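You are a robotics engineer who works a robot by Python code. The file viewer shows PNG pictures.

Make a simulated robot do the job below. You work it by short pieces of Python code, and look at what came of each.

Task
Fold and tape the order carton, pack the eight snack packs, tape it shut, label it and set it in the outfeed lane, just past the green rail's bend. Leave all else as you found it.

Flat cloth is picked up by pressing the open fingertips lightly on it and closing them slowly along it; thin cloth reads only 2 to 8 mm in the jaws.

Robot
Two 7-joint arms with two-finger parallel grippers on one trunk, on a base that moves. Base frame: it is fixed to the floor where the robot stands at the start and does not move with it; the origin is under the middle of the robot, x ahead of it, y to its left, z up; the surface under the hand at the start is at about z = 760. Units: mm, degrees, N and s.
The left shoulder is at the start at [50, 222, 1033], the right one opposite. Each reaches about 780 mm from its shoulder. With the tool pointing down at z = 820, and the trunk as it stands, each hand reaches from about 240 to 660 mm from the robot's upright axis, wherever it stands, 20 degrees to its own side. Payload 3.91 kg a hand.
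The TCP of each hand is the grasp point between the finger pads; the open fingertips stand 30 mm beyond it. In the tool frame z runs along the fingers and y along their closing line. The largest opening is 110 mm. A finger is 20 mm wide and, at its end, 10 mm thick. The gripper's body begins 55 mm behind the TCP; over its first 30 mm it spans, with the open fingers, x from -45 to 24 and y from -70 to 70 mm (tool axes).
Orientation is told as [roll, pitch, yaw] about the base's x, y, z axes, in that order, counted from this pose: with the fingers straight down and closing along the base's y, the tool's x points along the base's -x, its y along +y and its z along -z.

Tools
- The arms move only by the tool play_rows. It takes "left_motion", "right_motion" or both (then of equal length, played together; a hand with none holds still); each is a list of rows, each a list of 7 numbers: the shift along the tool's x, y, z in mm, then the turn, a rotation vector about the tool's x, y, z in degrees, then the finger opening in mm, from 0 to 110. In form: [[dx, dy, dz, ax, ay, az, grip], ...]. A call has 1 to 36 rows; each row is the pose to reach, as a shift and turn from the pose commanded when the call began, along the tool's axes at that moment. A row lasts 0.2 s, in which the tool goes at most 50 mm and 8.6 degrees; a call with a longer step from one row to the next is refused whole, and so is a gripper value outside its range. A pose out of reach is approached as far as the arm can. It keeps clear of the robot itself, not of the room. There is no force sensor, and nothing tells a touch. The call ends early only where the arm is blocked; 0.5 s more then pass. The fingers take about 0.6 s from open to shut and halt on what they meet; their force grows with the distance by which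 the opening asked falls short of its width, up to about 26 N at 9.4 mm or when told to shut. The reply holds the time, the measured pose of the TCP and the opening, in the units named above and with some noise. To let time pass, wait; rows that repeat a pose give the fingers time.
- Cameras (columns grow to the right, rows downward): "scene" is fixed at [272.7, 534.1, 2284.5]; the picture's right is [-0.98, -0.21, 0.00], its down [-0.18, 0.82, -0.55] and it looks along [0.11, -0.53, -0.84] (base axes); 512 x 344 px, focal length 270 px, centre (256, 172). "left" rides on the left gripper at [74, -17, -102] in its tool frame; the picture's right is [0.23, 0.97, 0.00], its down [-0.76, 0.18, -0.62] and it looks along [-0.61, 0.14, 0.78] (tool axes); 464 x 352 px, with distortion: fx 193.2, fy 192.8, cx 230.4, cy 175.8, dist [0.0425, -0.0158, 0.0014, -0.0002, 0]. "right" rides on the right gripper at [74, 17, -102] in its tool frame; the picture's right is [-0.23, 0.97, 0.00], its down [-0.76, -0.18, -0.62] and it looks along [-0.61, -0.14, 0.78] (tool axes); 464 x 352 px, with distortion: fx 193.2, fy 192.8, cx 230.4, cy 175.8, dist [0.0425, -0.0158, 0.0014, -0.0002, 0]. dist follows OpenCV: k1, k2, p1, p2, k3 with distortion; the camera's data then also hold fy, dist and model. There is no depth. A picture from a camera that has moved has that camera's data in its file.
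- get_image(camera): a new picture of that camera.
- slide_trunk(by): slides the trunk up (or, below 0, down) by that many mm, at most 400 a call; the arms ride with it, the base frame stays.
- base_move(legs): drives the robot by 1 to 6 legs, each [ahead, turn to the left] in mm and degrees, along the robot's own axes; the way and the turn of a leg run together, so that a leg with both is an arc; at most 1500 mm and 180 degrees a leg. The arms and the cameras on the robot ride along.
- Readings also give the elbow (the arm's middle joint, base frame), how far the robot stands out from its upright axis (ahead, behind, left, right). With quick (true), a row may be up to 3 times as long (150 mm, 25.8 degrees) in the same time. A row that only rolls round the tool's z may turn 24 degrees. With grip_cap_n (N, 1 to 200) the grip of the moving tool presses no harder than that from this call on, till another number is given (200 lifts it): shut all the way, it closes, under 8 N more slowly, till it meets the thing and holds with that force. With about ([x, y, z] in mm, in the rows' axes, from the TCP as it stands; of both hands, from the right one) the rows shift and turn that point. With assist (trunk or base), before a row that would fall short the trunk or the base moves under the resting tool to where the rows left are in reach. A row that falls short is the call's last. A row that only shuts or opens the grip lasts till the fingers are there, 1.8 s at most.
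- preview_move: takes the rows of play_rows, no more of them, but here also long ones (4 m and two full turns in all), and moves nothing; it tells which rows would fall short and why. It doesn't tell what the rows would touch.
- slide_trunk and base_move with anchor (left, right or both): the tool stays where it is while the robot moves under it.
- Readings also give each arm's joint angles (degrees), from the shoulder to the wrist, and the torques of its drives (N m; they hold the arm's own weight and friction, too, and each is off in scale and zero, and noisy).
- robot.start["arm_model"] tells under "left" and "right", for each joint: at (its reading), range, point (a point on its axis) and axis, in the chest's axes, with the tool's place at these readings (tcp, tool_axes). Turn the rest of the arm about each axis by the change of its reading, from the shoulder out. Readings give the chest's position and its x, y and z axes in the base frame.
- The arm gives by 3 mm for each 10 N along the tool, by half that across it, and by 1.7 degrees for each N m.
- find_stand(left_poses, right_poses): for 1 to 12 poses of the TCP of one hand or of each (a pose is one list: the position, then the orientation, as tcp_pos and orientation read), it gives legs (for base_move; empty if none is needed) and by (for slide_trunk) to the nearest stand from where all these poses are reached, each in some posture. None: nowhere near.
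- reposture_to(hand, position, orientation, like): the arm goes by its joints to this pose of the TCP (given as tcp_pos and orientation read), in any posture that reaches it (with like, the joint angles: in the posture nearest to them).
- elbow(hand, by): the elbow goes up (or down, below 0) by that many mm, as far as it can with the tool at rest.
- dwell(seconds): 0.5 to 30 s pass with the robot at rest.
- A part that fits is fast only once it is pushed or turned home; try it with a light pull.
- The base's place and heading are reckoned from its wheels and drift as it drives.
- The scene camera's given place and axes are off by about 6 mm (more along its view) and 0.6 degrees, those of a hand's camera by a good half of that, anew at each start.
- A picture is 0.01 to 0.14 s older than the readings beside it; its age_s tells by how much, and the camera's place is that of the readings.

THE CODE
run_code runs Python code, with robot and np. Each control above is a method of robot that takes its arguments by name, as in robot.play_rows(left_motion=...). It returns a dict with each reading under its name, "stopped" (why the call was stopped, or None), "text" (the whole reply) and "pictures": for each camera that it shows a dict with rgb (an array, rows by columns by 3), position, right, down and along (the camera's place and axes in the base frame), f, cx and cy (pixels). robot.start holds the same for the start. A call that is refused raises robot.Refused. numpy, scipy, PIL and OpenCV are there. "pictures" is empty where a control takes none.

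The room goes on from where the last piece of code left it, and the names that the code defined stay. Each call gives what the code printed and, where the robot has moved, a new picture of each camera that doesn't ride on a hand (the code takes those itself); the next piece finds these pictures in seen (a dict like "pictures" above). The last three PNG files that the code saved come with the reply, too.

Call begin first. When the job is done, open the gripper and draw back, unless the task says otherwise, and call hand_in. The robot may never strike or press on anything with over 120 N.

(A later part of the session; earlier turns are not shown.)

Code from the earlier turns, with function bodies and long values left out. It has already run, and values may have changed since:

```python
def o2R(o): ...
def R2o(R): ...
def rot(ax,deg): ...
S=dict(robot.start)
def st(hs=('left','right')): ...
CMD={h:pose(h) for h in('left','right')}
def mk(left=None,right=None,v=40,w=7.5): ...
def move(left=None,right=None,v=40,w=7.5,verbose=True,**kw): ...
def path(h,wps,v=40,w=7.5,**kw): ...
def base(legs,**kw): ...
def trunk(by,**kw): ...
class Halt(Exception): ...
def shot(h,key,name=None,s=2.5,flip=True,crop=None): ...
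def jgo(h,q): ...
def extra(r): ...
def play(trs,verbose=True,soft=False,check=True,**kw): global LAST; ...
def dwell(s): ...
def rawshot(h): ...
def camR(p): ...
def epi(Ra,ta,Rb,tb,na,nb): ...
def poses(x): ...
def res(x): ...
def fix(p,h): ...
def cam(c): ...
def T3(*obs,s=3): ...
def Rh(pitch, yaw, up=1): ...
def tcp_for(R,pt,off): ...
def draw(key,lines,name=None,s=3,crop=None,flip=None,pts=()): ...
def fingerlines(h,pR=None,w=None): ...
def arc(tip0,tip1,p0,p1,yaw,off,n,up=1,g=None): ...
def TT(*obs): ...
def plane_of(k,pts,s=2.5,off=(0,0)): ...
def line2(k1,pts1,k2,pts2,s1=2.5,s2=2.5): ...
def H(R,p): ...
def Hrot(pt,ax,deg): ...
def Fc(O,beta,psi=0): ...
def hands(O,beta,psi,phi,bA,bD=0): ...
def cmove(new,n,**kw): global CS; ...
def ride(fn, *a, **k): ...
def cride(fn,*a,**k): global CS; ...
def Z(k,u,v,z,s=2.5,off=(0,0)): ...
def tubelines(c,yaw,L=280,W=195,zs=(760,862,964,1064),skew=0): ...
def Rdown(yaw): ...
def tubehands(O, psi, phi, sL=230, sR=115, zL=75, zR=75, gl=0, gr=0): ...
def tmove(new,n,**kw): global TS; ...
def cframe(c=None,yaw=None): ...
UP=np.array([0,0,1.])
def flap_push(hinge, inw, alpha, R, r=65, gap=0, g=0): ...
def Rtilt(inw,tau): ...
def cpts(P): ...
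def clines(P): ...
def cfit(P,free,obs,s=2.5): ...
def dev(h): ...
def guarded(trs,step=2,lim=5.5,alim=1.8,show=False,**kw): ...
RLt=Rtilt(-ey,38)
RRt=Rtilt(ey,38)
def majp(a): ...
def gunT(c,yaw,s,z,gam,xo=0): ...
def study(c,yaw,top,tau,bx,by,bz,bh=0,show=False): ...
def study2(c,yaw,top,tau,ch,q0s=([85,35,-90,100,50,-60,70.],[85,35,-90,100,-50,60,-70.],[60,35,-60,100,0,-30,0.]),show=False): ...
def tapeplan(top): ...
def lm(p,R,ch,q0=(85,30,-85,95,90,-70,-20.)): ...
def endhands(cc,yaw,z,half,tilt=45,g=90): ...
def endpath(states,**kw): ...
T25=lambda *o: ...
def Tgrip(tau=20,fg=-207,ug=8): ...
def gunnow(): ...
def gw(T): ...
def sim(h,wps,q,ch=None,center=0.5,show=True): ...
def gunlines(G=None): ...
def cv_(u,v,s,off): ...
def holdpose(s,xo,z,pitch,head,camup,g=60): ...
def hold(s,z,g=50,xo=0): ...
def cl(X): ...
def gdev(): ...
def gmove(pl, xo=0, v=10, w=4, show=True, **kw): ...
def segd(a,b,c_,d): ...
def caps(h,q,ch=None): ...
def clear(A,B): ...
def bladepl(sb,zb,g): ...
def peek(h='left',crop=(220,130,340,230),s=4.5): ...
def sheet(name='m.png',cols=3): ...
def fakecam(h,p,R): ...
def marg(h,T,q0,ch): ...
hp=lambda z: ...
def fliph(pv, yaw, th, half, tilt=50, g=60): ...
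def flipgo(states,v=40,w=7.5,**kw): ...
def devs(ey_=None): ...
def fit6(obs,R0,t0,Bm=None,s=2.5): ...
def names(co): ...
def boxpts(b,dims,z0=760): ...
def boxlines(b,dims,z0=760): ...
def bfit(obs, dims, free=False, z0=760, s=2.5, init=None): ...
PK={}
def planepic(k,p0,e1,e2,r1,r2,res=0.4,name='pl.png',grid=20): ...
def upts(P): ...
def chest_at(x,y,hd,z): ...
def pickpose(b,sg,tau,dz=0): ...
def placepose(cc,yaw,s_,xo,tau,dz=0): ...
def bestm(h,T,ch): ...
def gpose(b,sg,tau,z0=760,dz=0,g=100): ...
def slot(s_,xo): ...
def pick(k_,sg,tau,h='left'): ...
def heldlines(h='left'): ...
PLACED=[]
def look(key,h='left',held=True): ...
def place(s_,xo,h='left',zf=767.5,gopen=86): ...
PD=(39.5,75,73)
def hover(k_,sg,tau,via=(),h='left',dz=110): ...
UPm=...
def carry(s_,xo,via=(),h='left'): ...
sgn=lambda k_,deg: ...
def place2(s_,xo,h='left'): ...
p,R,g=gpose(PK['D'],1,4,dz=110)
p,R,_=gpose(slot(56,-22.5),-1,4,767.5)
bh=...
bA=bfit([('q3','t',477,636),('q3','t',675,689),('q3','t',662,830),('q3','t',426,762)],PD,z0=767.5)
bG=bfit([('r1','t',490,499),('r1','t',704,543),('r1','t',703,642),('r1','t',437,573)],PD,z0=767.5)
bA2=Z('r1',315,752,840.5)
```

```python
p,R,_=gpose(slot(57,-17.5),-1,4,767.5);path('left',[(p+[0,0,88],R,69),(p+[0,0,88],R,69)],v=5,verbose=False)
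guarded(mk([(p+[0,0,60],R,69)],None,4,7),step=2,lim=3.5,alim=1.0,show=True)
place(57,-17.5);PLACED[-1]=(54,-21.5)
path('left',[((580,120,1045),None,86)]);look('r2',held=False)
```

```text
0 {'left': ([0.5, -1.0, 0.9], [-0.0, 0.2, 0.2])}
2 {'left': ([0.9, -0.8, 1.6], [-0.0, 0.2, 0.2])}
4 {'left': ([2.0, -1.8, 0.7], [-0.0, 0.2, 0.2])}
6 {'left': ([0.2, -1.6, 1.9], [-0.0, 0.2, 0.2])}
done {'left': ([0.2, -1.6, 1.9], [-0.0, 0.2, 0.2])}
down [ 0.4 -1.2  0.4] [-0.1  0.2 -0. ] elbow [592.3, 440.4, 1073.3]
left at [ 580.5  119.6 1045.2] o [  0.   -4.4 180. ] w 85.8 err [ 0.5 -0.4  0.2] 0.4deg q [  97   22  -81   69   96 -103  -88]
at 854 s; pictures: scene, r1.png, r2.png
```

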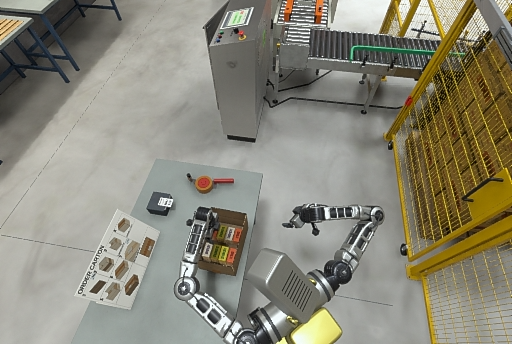

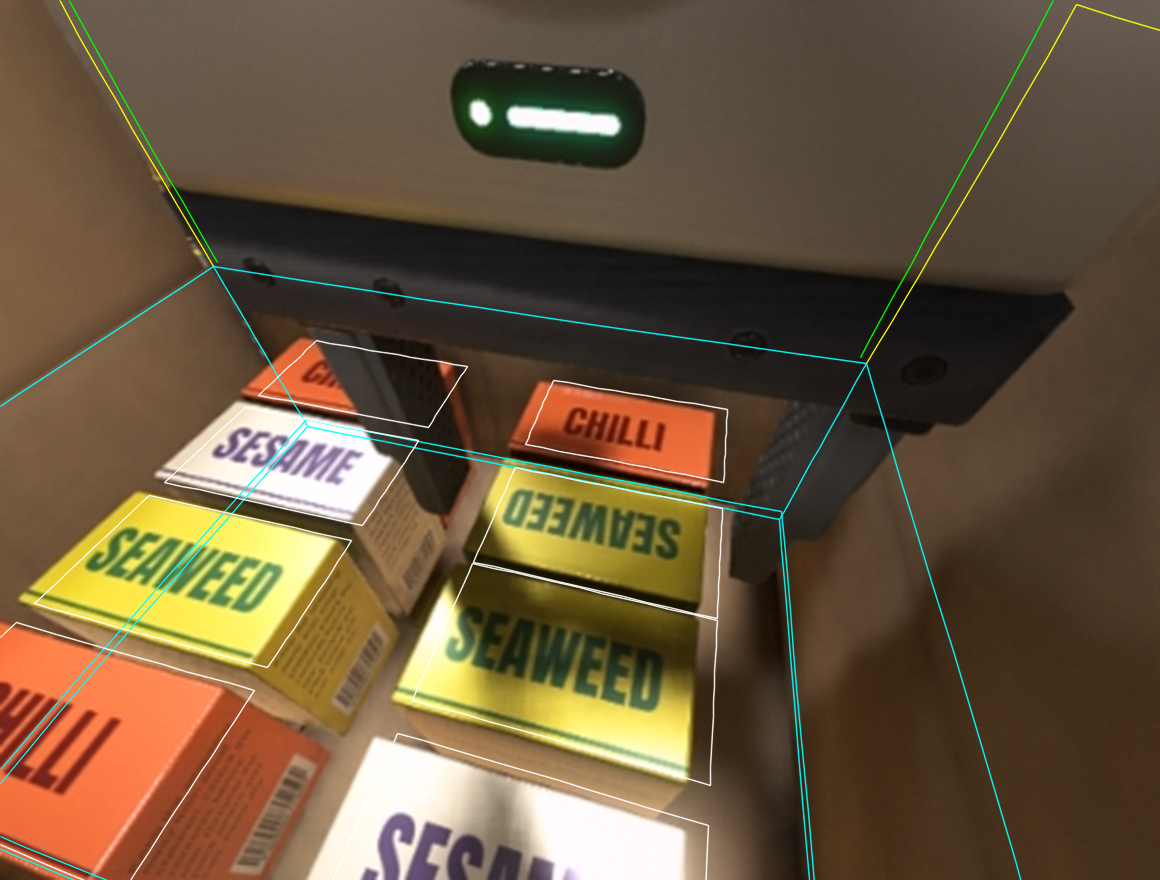

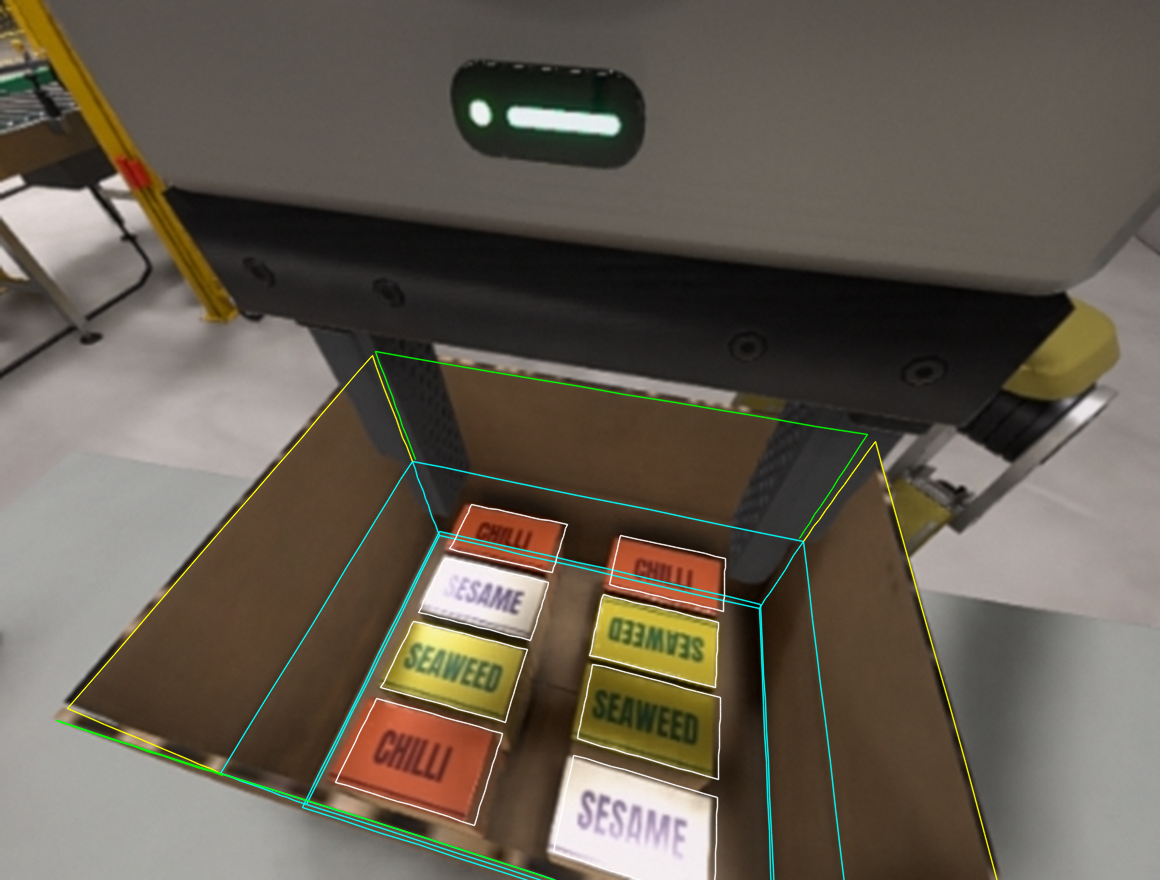

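```python
path('left',[((570,220,1070),o2R([0,-15,-110]),100),((552,305,1100),o2R([0,-30,-60]),100)])
print(S['left_elbow'],S['right_elbow'],S['robot x, y, heading'])
x_,y_,h_=S['robot x, y, heading']
base([[0,75-h_],[-410,0],[0,-75],[82,0]]);st()
a=endhands((556,101),0,1010,185,35,80)
move(left=[a[0]],right=[a[1]]);look('a1','left',False);look('a2','right',False)
```

```text
left at [ 553.6  304.3 1099.7] o [ -0.3 -30.5 -59.8] w 100.2 err [ 1.6 -0.7 -0.3] 0.6deg q [106  71 -74 133  93 -88  47]
[578.1, 647.8, 1162.3] [-115.9, -69.0, 1165.3] [119.2, 396.0, -43.6]
base [92.0, 6.1, 0.7] None [92.9, 6.5, 1127.3]
left [465.7, 236.8, 1099.1] [0.0, -30.3, -16.2] w 100.2 q [105.5, 70.9, -73.9, 132.5, 92.9, -87.9, 46.5]
right [445.5, -224.7, 1100.8] [0.4, -30.0, 15.1] w 100.4 q [109.7, 74.1, -75.2, 136.5, 96.0, -89.1, 49.7]
left at [ 555.1  312.2 1028.7] o [ -0.1 -35.  -89.8] w 80.3 err [-0.9  1.4  0.7] 0.2deg q [ 86  65 -75  84 120 -89 -68]
right at [ 555.6 -108.3 1028.4] o [  0.  -35.2  89.8] w 80.0 err [-0.4  0.5  0.4] 0.3deg q [ 88  48 -77  98 113 -74 -41]
at 873 s; pictures: scene, a1.png, a2.png
```

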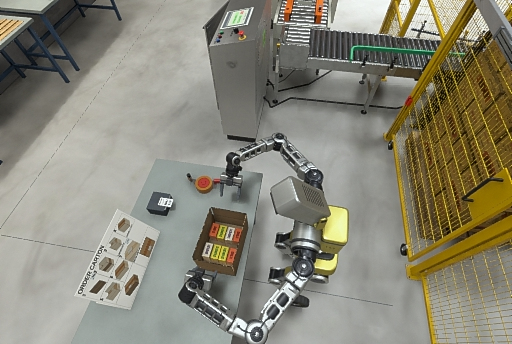

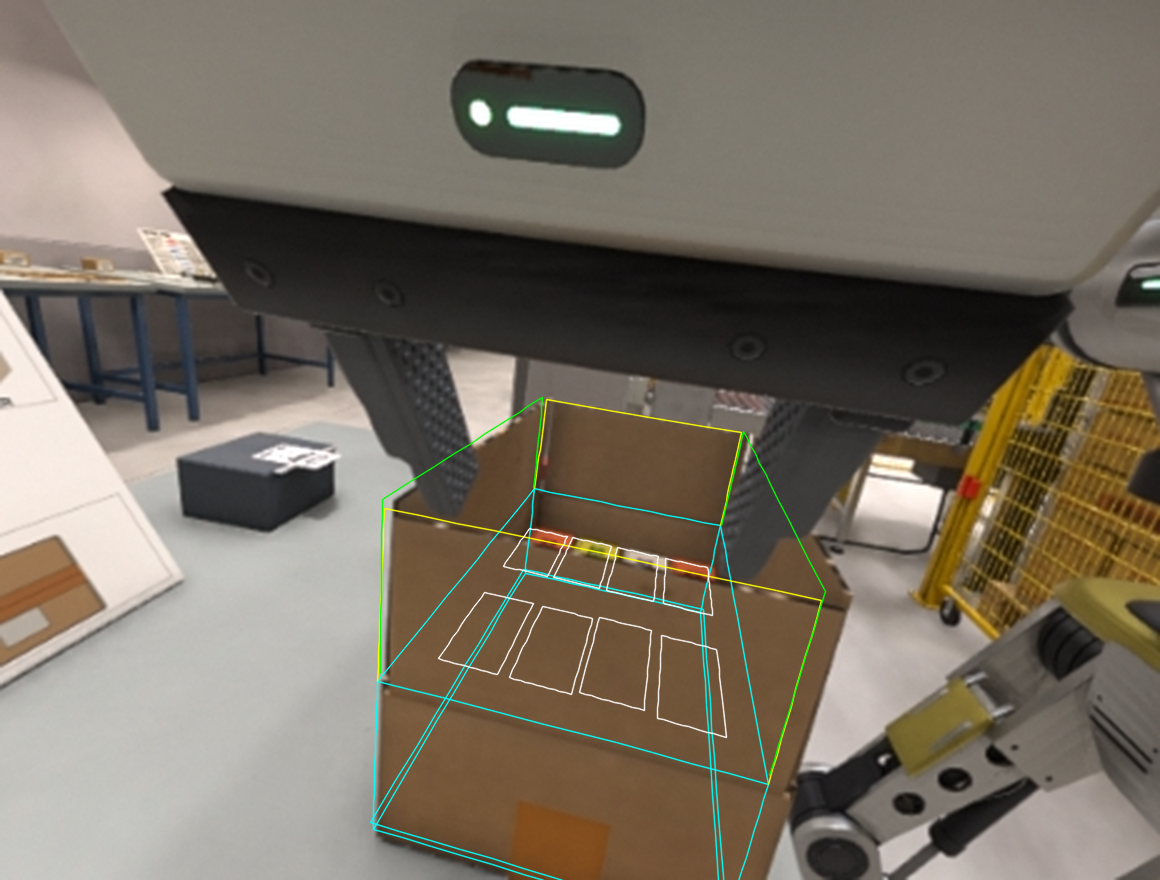

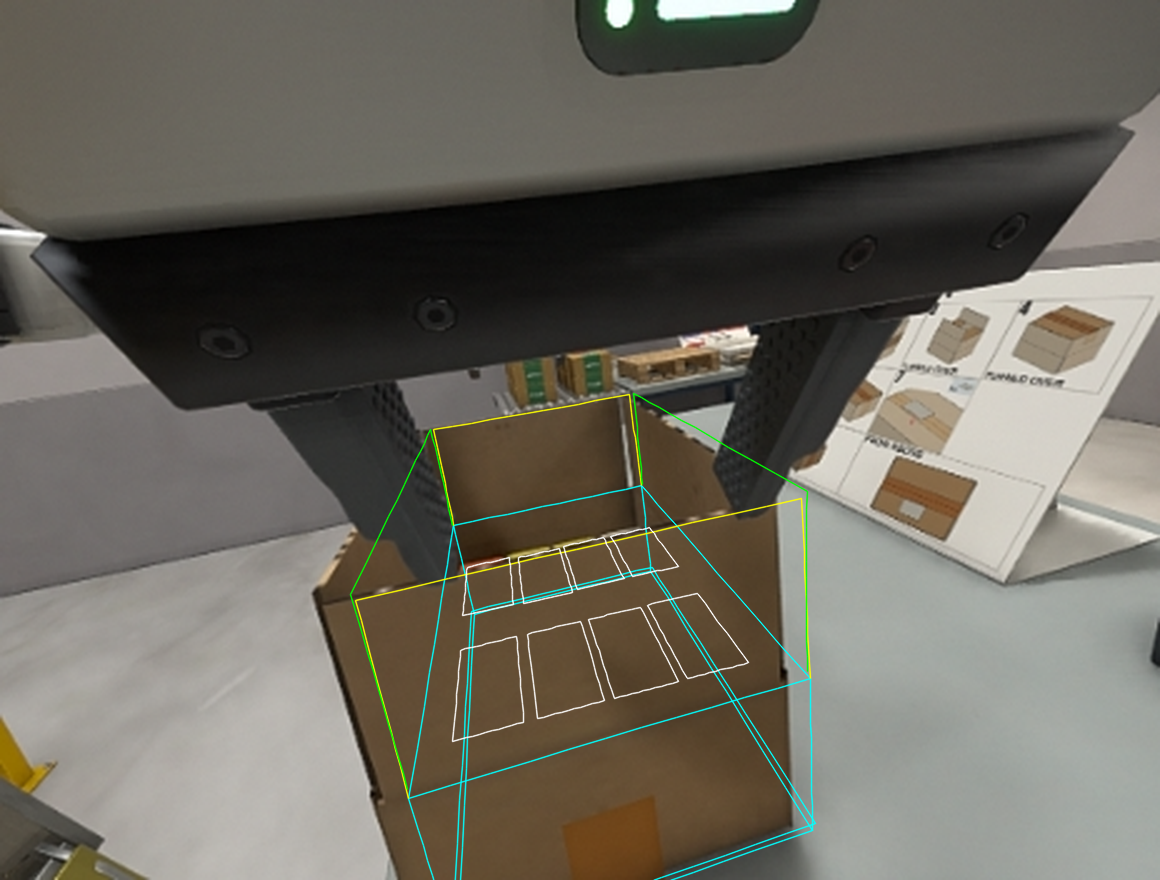

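```python
UPm=cfit(UPm,['cx','cy','yaw','skew','zc'],[('a1','mh_fl',384,689),('a1','mh_nl',793,789),('a1','low_fl',378,834),('a1','min_fl',390,513),('a1','min_nl',842,608),('a1','min_fr',551,403),('a2','mh_nr',375,797),('a2','mh_fr',786,675),('a2','low_fr',792,823),('a2','maj_nr',315,591),('a2','min_nr',325,605),('a2','min_fr',773,508),('a2','min_fl',621,396)])
CC=np.array([UPm['cx'],UPm['cy']]);CY=UPm['yaw'];c,ex,ey=cframe()
endpath([(CC,CY,920,185,42,90)],verbose=False)
trunk(-60)
endpath([(CC,CY,830,160,45,90)],verbose=False)
for hf in (147,143,140):
    endpath([(CC,CY,830,hf,45,90)],v=8,verbose=False);print(hf,devs())
endpath([(CC,CY,850,140,45,90)],v=8,verbose=False);print(devs())
shot('left','a1');shot('right','a2')
```

```text
{'cx': 551.0, 'cy': 105.3, 'yaw': -1.1, 'skew': 2.6, 'zc': 863.4} res [2.3 2.5 0.3 1.5 1.  2.4 1.9 2.4 0.5 3.4 0.4 2.5 0.1]
trunk [91.4, 6.4, 1073.7] None [-314.0, 169.0]
147 {'left': (0.1, [-0.1, 0.1, -0.5], [-0.2, 0.1, 0.0]), 'right': (-1.3, [0.2, -1.3, 0.5], [-0.1, 0.3, 0.1])}
143 {'left': (3.1, [0.4, 3.1, -0.0], [-0.0, 0.0, 0.4]), 'right': (-3.5, [0.4, -3.5, -1.2], [-0.1, 0.3, 0.3])}
140 {'left': (5.2, [2.0, 5.1, -0.6], [0.1, -0.0, 1.0]), 'right': (-4.6, [-0.3, -4.6, -0.3], [-0.3, 0.4, 0.6])}
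{'left': (2.8, [2.3, 2.7, -3.0], [0.4, 0.1, 0.3]), 'right': (-4.9, [1.0, -4.9, -2.7], [-0.4, 0.3, 0.3])}
at 879 s; pictures: scene, a1.png, a2.png
```

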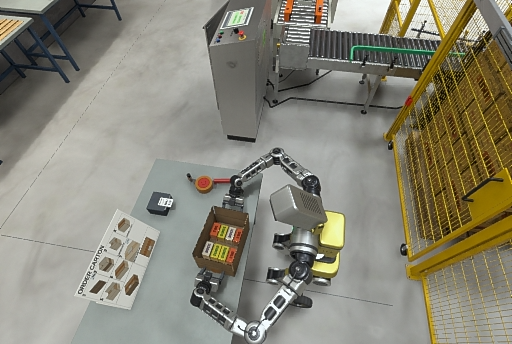

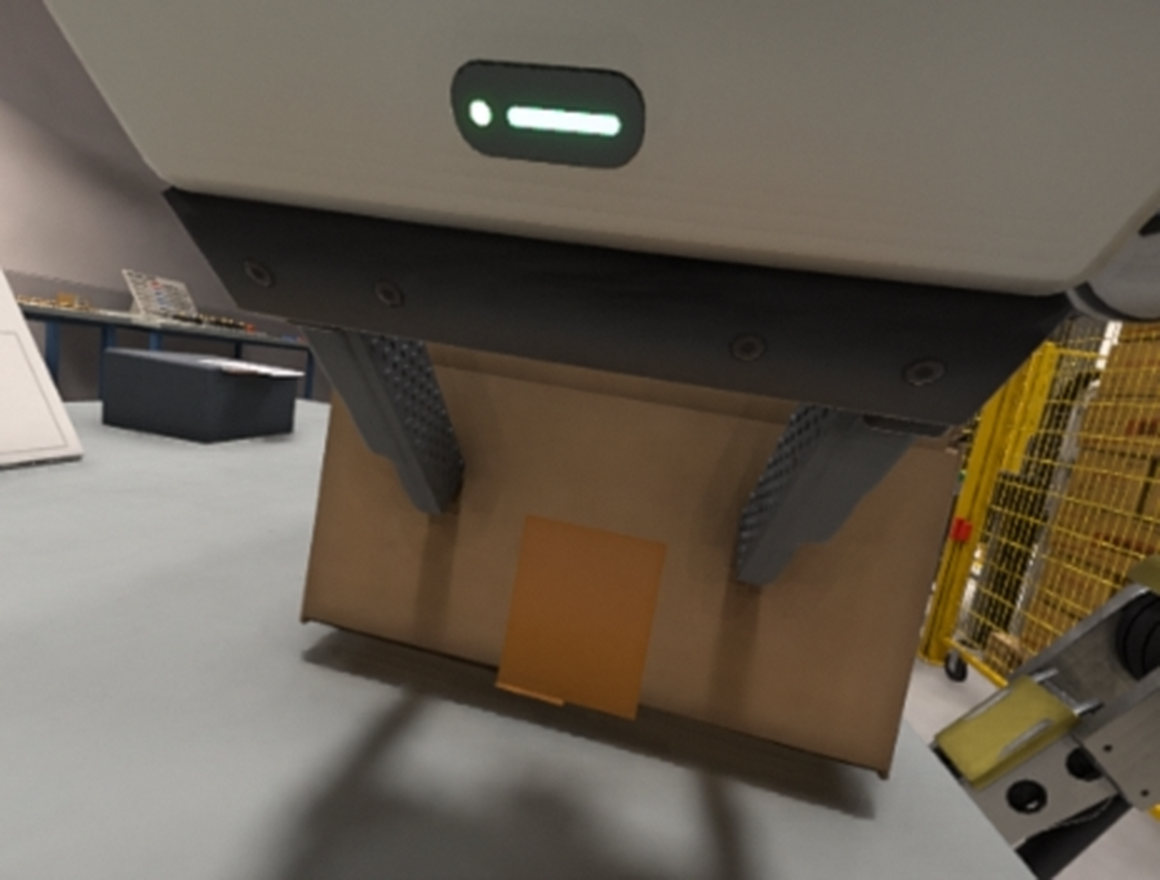

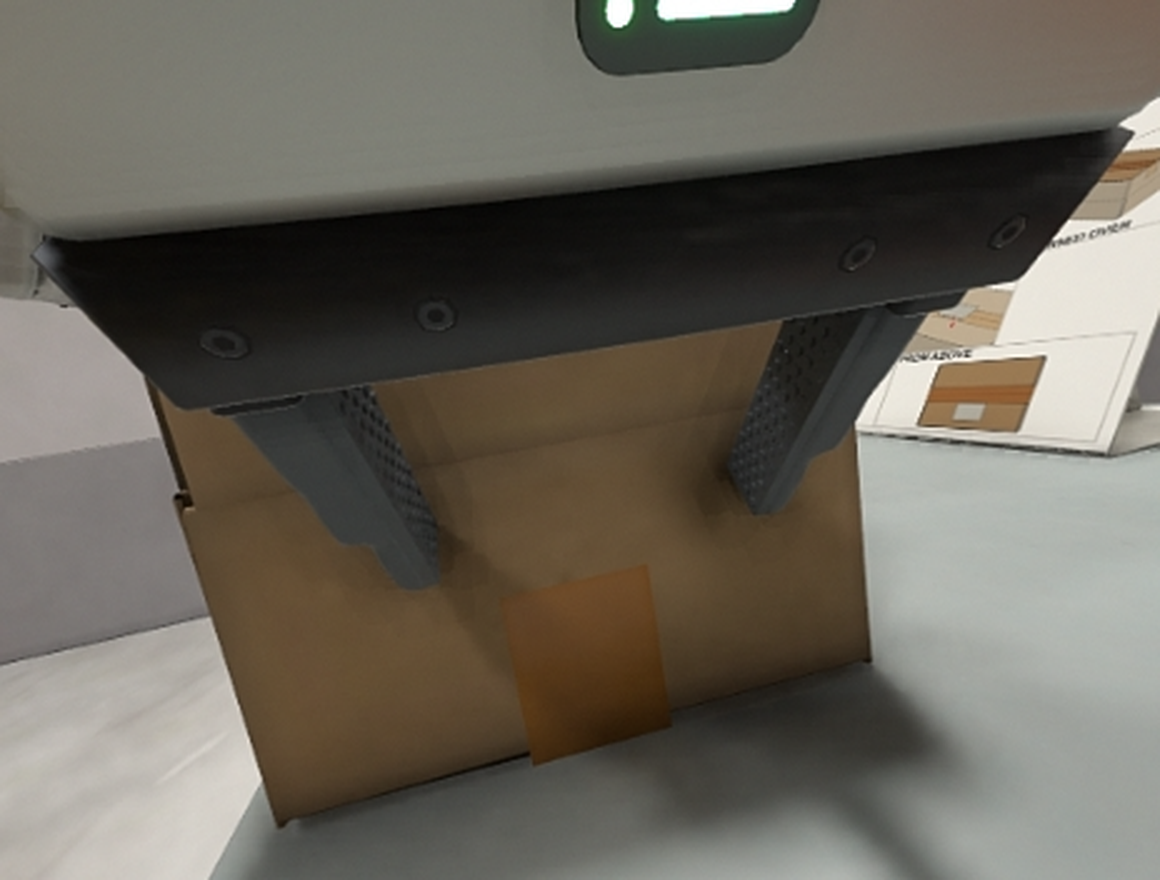

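```python
C1=np.array([584.,-15]);Y1=17
endpath([(CC+(C1-CC)*t,CY+(Y1-CY)*t,850,139.5,45,90) for t in np.linspace(0,1,9)[1:]],v=18,w=3,verbose=False)
CC=C1;CY=Y1;c,ex,ey=cframe();print(devs());shot('right','a3')
endpath([(CC,CY,834,139.5,45,90),(CC,CY,829,139.5,45,90)],v=5,verbose=False);print(devs())
endpath([(CC,CY,830,147,45,90)],v=3,verbose=False)
endpath([(CC,CY,850,165,45,90),(CC,CY,920,175,40,90),(CC,CY,985,180,25,90)])
UPm.update(cx=584,cy=-15,yaw=17)
look('a1','left',False);look('a2','right',False)
```

```text
{'left': (3.8, [0.6, 4.1, -2.7], [0.7, 0.1, -0.1]), 'right': (-5.2, [1.4, -5.0, -0.8], [-0.5, 0.2, -0.0])}
{'left': (4.6, [0.0, 4.8, 1.6], [-0.1, -0.1, 0.1]), 'right': (-5.8, [0.8, -5.8, 1.8], [-0.1, 0.2, -0.2])}
left at [ 524.3  178.8 1006.3] o [  0.  -25.2 -73. ] w 89.7 err [-0.8  1.3 -0.8] 0.2deg q [ 93  56 -76 109 106 -82 -19]
right at [ 643.3 -208.9 1006.5] o [  0.2 -25.  106.7] w 89.8 err [ 0.4 -1.4 -0.6] 0.3deg q [  94   35  -75   56  108 -102  -80]
at 885 s; pictures: scene, a3.png, a1.png, a2.png
```

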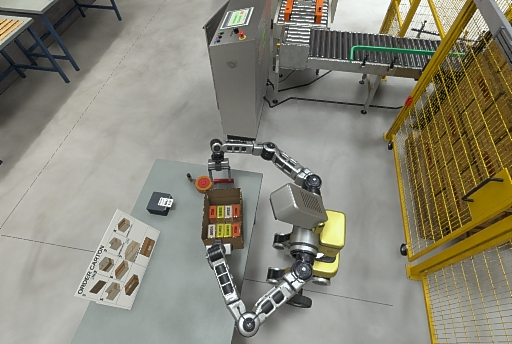

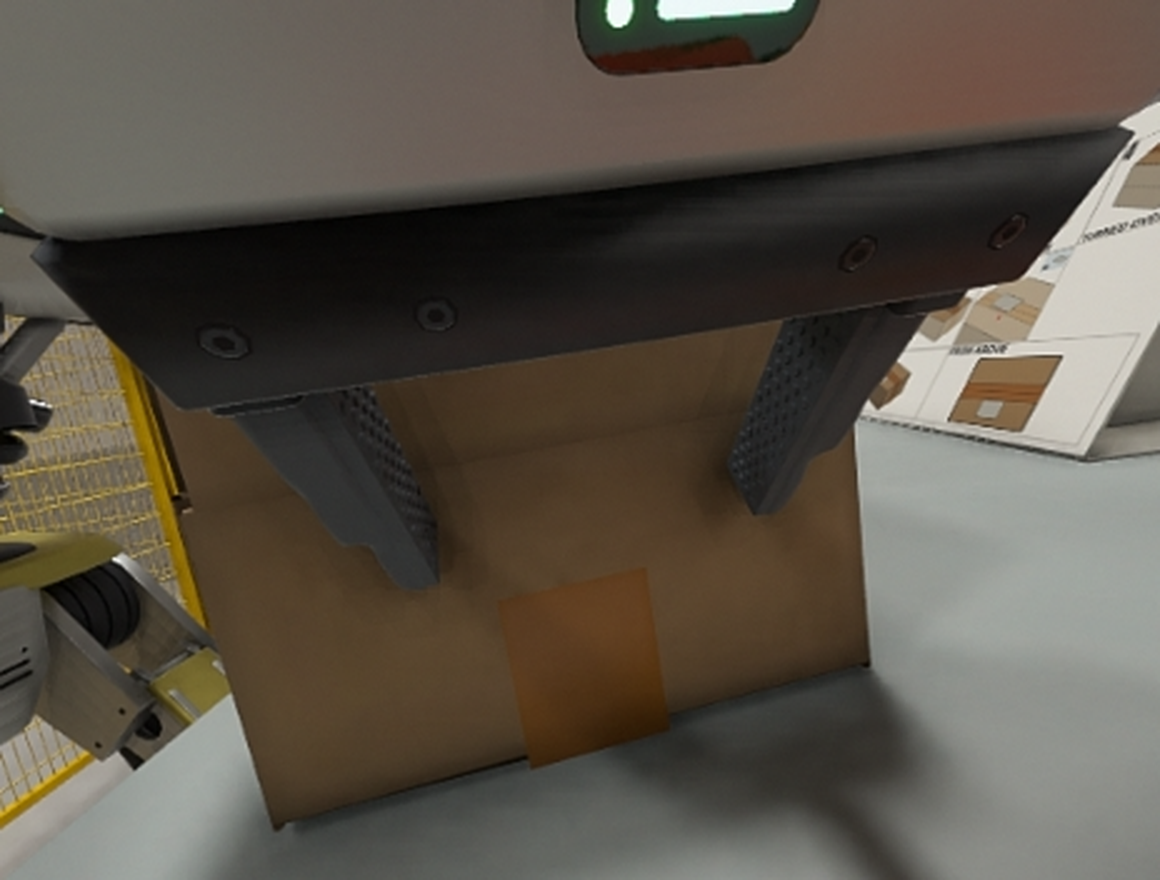

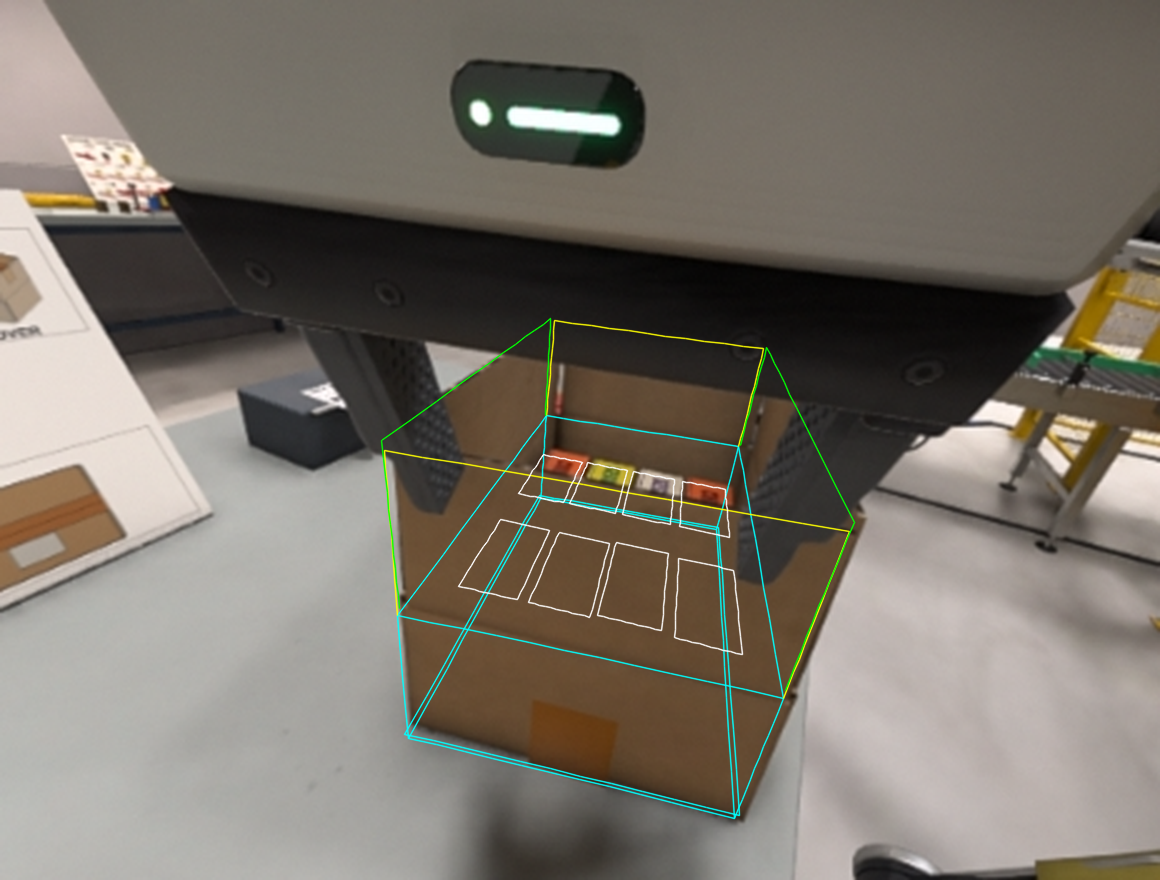

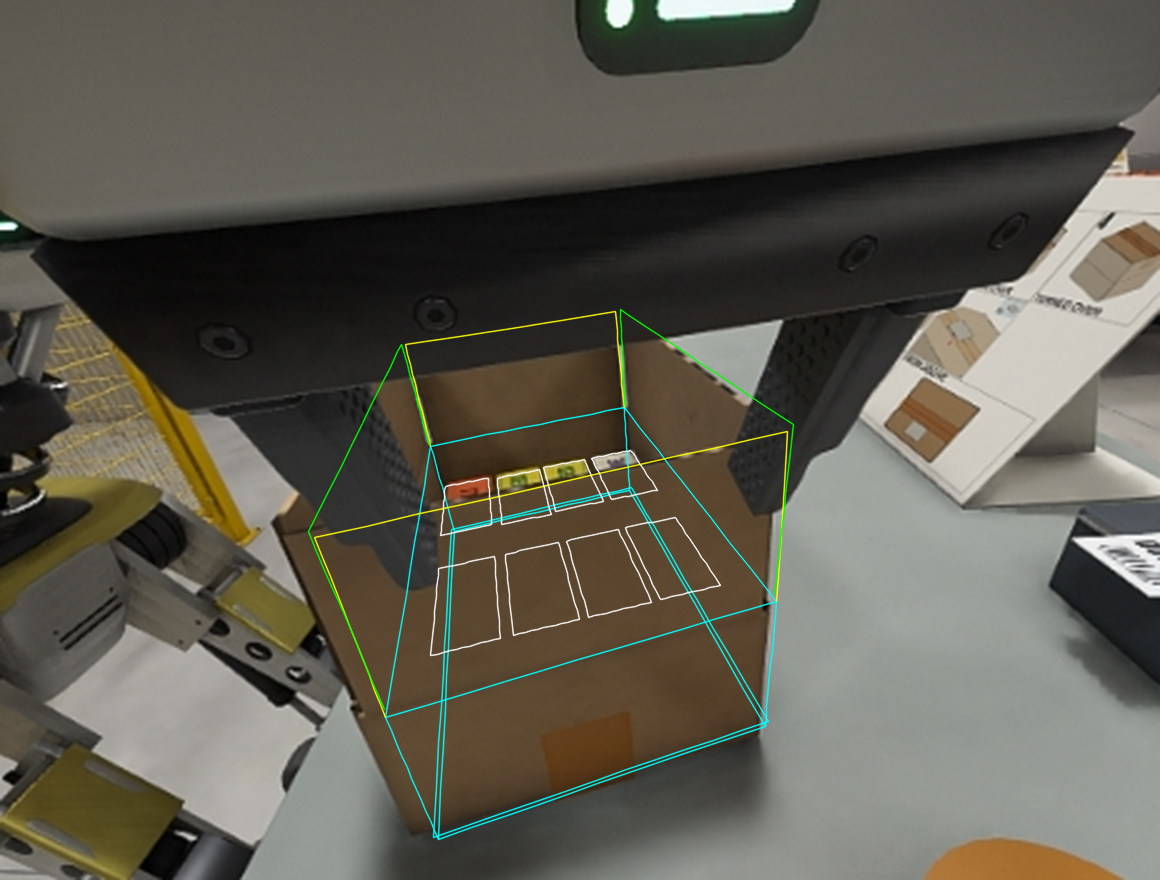

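```python
UPm=cfit(UPm,['cx','cy','yaw','skew'],[('a1','mh_fl',403,600),('a1','mh_nl',794,695),('a1','low_fl',411,727),('a1','low_nl',743,819),('a1','maj_nl',866,518),('a1','min_fl',395,452),('a1','mh_fr',558,416),('a2','mh_nr',357,708),('a2','mh_fr',767,605),('a2','low_nr',411,831),('a2','low_fr',760,726),('a2','maj_nr',274,522),('a2','min_nr',287,535)])
CC=np.array([UPm['cx'],UPm['cy']]);CY=UPm['yaw'];c,ex,ey=cframe()
print(R2o(RLt),R2o(RRt))
ZH=863.5
RmL=Rtilt(-ey,14);RmR=Rtilt(ey,14)
def minp(al,gap=0): return {'left':[(flap_push(c+ey*140+UP*ZH,-ey,a_,RmL,70,gap),RmL,0) for a_ in al],'right':[(flap_push(c-ey*140+UP*ZH,ey,a_,RmR,70,gap),RmR,0) for a_ in al]}
def bridge(z,xo=40,tau=0,g=110):
    R=Rtilt(ex,tau);return (c+ex*xo+UP*z-R@np.array([0,0,30.]),R,g)
RN=Rtilt(ex,38);RF=Rtilt(-ex,38)
def nearp(a_,s_=-100,gap=0): return (flap_push(c-ex*99.5+UP*(ZH+2.5),ex,a_,RN,76,gap)+ey*s_,RN,0)
def farp(a_,s_=40,gap=0,R=None): R=RF if R is None else R;return (flap_push(c+ex*99.5+UP*(ZH+2.5),-ex,a_,R,76,gap)+ey*s_,R,0)
for cz in (1074,1130):
    ch=chest_at(92,6,0.7,cz);print('chest',cz)
    m=minp([0,50,100])
    ql=sim('left',m['left']+[bridge(930),bridge(866)],S['left_joint angles'],ch)
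    sim('left',[(c+UP*1020+ey*40+ex*80,Rtilt(-ey,10),0),farp(0),farp(45),farp(90)],ql,ch)
    sim('right',m['right']+[nearp(0),nearp(45),nearp(90)],S['right_joint angles'],ch)
```

```text
{'cx': 578.0, 'cy': -17.2, 'yaw': 15.3, 'skew': 2.1} res [1.6 1.2 0.5 1.6 3.9 2.1 1.  1.6 2.7 2.  2.5 4.  1.2]
[  0. -38. -81.] [  0. -38.  99.]
chest 1074
[536. 135. 962.] [ 93.  43. -81. 104.  98. -87. -13.] elb [ 372.  419. 1091.] 28
[552.  76. 941.] [ 91.  32. -82.  98.  94. -85.  -9.] elb [ 404.  372. 1083.] 30
[558.  57. 885.] [ 85.  28. -84.  96.  88. -80.  -9.] elb [ 411.  356. 1053.] 35
[617.  -7. 960.] [ 96.   1. -84.  56.  92. -98.  71.] elb [ 438.  217. 1109.] 17
[617.  -7. 896.] [ 90.   2. -86.  59.  88. -93.  72.] elb [ 441.  222. 1073.] 22
[ 645.   43. 1020.] [ 99.  10. -77.  57.  94. -98. -26.] elb [ 434.  264. 1125.] 17
[690.  55. 965.] [  95.  -10.  -75.    5.   99. -112. -140.] elb [ 432.  164. 1106.] -59
[631.  39. 945.] [  99.   -9. -136.   18.  161. -112. -139.] elb [ 433.  171. 1105.] -31
[607.  32. 897.] [  92.  -12. -134.   13.  157. -112. -140.] elb [ 432.  156. 1070.] -13
[ 620. -170.  962.] [ 92.  37. -79.  75. 101. -96. -65.] elb [ 400. -375. 1085.] 19
[ 604. -111.  941.] [ 89.  32. -79.  80.  99. -93. -56.] elb [ 412. -353. 1075.] 22
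[598. -92. 885.] [ 83.  30. -81.  82.  95. -87. -54.] elb [ 414. -346. 1046.] 28
[ 482. -147.  965.] [ 86.  58. -74. 141.  63. -85.  67.] elb [ 322. -457. 1067.] -4
[ 541. -131.  945.] [ 83.  52. -77. 129.  57. -80.  63.] elb [ 347. -436. 1053.] 15
[ 565. -125.  897.] [ 76.  49. -80. 124.  49. -75.  62.] elb [ 353. -426. 1026.] 20
chest 1130
[536. 135. 962.] [ 87.  44. -83. 106.  92. -81. -13.] elb [ 369.  422. 1121.] 34
[552.  76. 941.] [ 85.  32. -84.  99.  88. -80.  -9.] elb [ 402.  374. 1108.] 35
[558.  57. 885.] [ 78.  28. -86.  94.  82. -76. -10.] elb [ 407.  355. 1076.] 39
[617.  -7. 960.] [ 89.   2. -83.  59.  85. -95.  72.] elb [ 440.  221. 1125.] 20
[617.  -7. 896.] [ 82.   1. -85.  58.  81. -90.  71.] elb [ 438.  220. 1090.] 24
[ 645.   43. 1020.] [ 93.  12. -78.  62.  90. -93. -25.] elb [ 437.  274. 1147.] 22
[690.  55. 965.] [  87.   -0.  -74.   25.   98. -112. -132.] elb [ 440.  211. 1122.] -74
[631.  39. 945.] [  86.   -3.  -83.   25.  108. -110. -131.] elb [ 438.  196. 1112.] -31
[607.  32. 897.] [  79.   -5.  -74.   25.   96. -112. -132.] elb [ 433.  190. 1078.] -22
[ 620. -170.  962.] [ 86.  38. -80.  77.  98. -91. -66.] elb [ 397. -379. 1115.] 24
[ 604. -111.  941.] [ 83.  33. -80.  81.  95. -88. -57.] elb [ 409. -356. 1102.] 27
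[598. -92. 885.] [ 77.  30. -81.  80.  90. -82. -56.] elb [ 411. -344. 1072.] 33
[ 482. -147.  965.] [ 70.  58. -72. 141.  50. -83.  66.] elb [ 315. -456. 1076.] -7
[ 541. -131.  945.] [ 68.  52. -74. 129.  46. -78.  62.] elb [ 339. -434. 1062.] 15
[ 565. -125.  897.] [ 63.  48. -76. 122.  39. -73.  60.] elb [ 341. -422. 1036.] 22
at 885 s; pictures: none, as the robot has not moved
```

```python
trunk(40)
m=minp([0],15);move(left=[(m['left'][0][0]+[0,0,50],RmL,0),m['left'][0]],right=[(m['right'][0][0]+[0,0,50],RmR,0),m['right'][0]],verbose=False)
guarded(minp(np.arange(0,101,5)),step=3,lim=4.5,alim=1.5)
look('a1','left',False);dwell(3)
play(minp(np.arange(95,44,-10)),False)
move(left=[(CMD['left'][0]+UP*50+ey*60,Rtilt(-ey,20),60)],right=[(CMD['right'][0]+UP*50-ey*60,Rtilt(ey,20),60)],verbose=False)
shot('left','a2');shot('right','a3')
```

```text
trunk [92.2, 7.6, 1122.3] None [-365.0, 117.0]
done {'left': ([0.7, 0.5, 1.8], [0.4, 0.2, -0.1]), 'right': ([-0.9, 1.3, 2.5], [0.1, -0.1, 0.0])}
at 900 s; pictures: scene, a1.png, a2.png, a3.png
```

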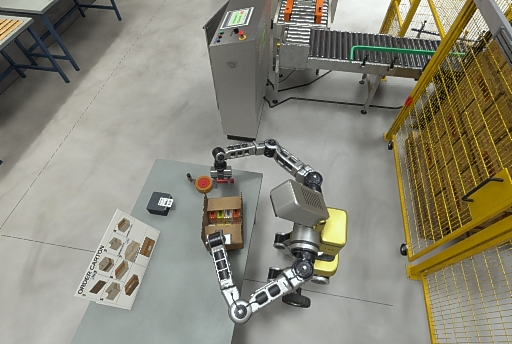

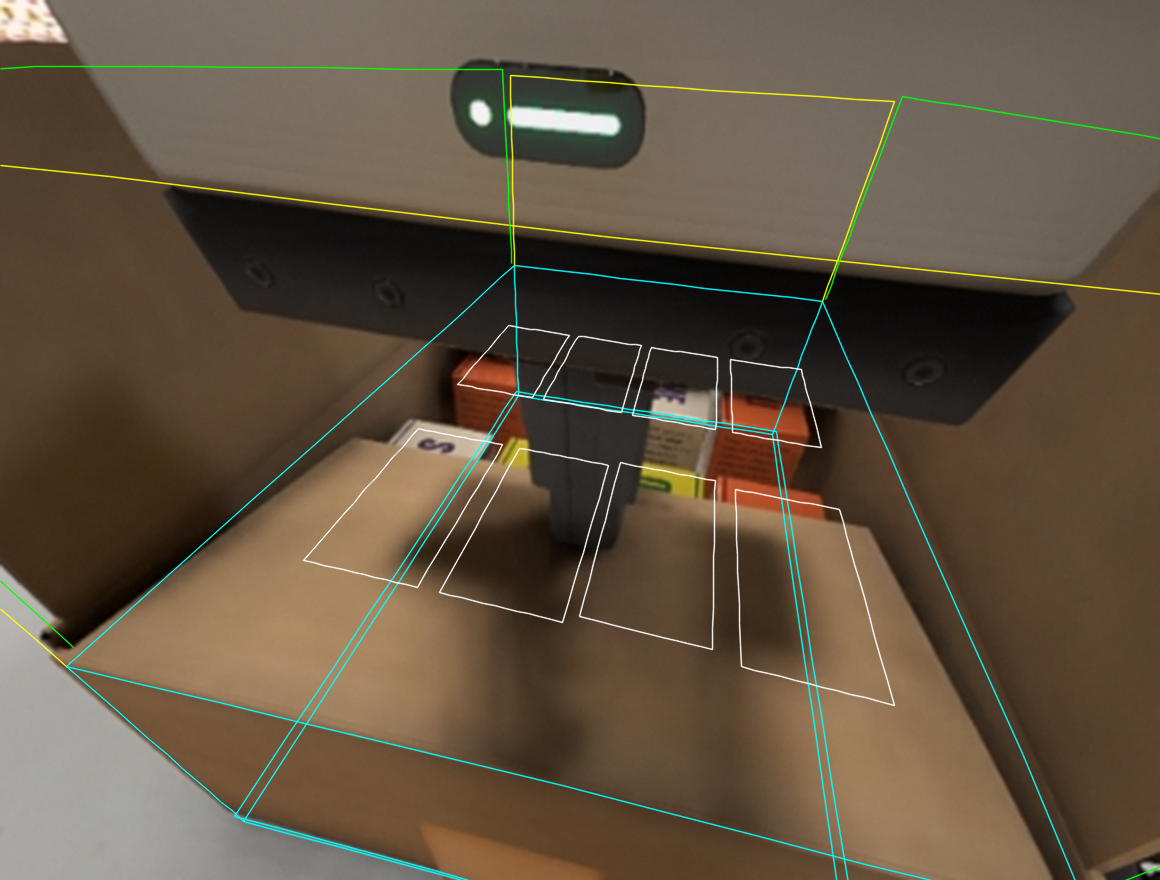

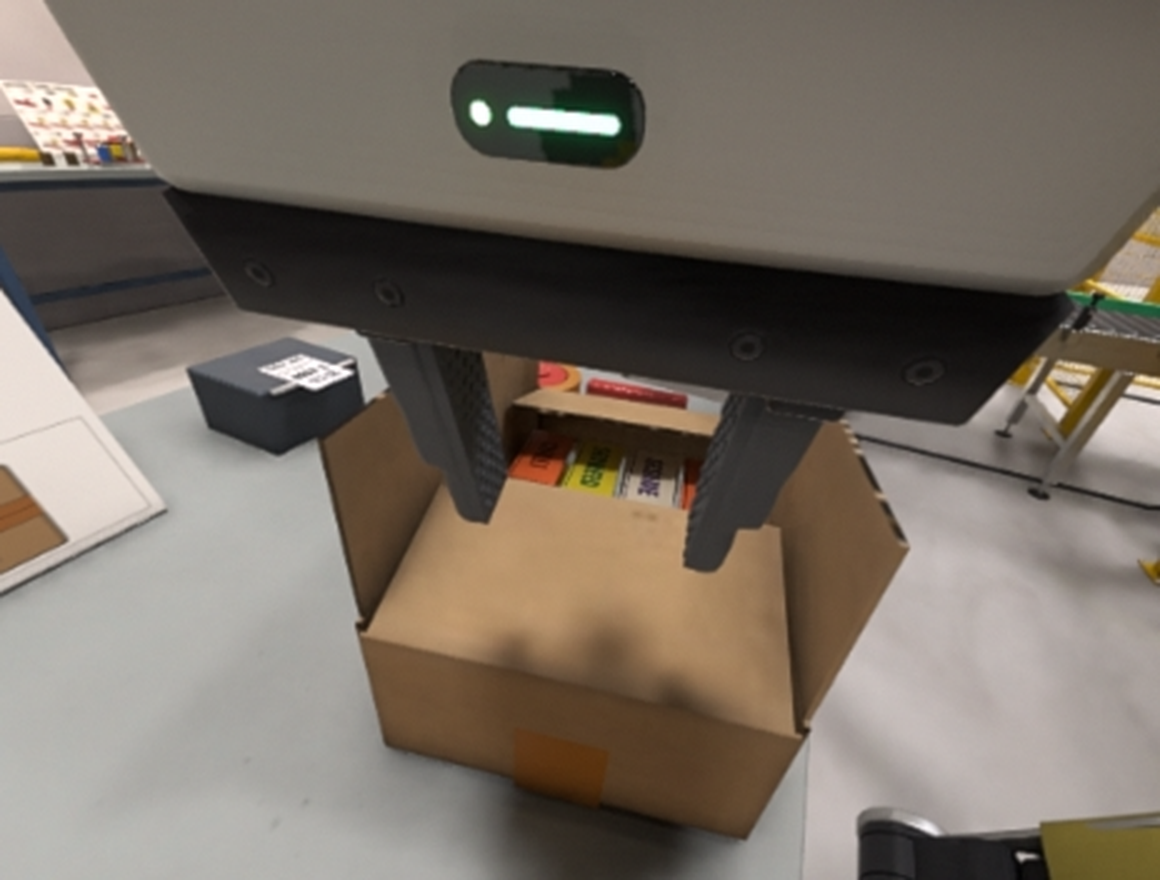

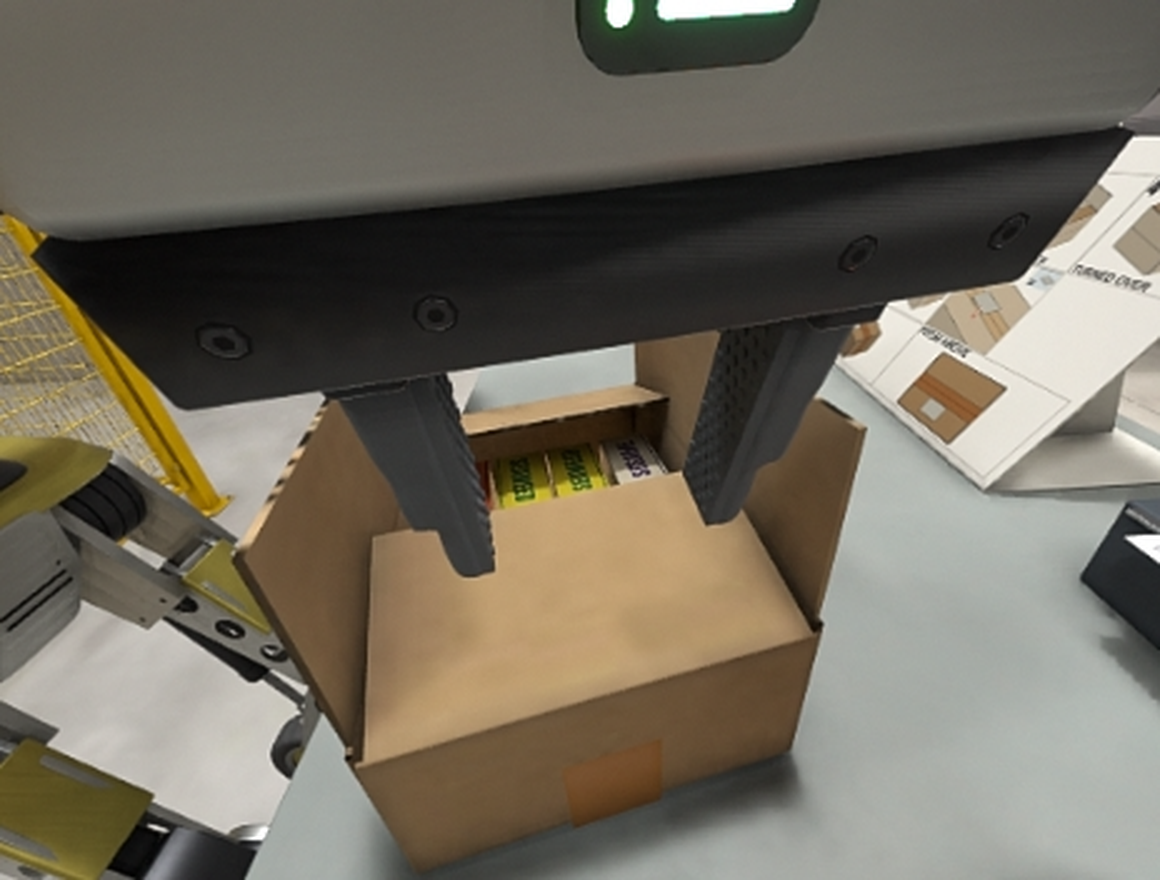

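```python
UPm.update(al=68,ar=68)
UPm=cfit(UPm,['cx','cy','yaw','skew','al','ar'],[('a2','mh_fl',361,626),('a2','mh_nl',804,731),('a2','low_fl',386,742),('a2','low_nl',746,836),('a2','min_nl',779,528),('a2','min_fr',513,404),('a2','maj_nl',907,546),('a2','maj_fl',319,440),('a3','mh_nr',351,756),('a3','mh_fr',817,627),('a3','low_fr',792,748),('a3','low_nr',420,871),('a3','min_nr',372,536),('a3','min_fl',668,398),('a3','maj_nr',236,554),('a3','maj_fr',865,429)])
CC=np.array([UPm['cx'],UPm['cy']]);CY=UPm['yaw'];c,ex,ey=cframe()
print('tips',140-100*np.sin(np.radians([UPm['al'],UPm['ar']])))
move(left=[(c+ey*90+UP*1020,Rtilt(rot([0,0,1],-50)@ex,10),110),bridge(1000,32),bridge(925,36)],right=[(c-ey*200+UP*1020,Rtilt(ey,28),0),(c-ey*200-ex*100+UP*1020,Rtilt(ey,30),0)])
PL_=PLACED[:];PLACED[:]=[]
look('a1','left',False);look('a2','right',False)
```

```text
{'cx': 577.8, 'cy': -17.4, 'yaw': 14.5, 'skew': 2.1, 'al': 71.9, 'ar': 70.6} res [1.8 0.9 0.9 2.5 3.4 1.1 4.2 3.1 1.8 2.2 1.4 1.4 2.4 1.  7.3 4.7]
tips [45.  45.7]
left at [611.5  -7.9 955.6] o [ 0.4  0.  14.3] w 110.1 err [-1.2  0.4  0.6] 0.5deg q [ 95   1 -93  58  96 -91  71]
right at [ 531.3 -235.4 1018. ] o [ -0.2 -30.  105. ] w 0.1 err [ 0.2  0.6 -2. ] 0.4deg q [ 85  60 -70  93 117 -95 -67]
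at 903 s; pictures: scene, a1.png, a2.png
```

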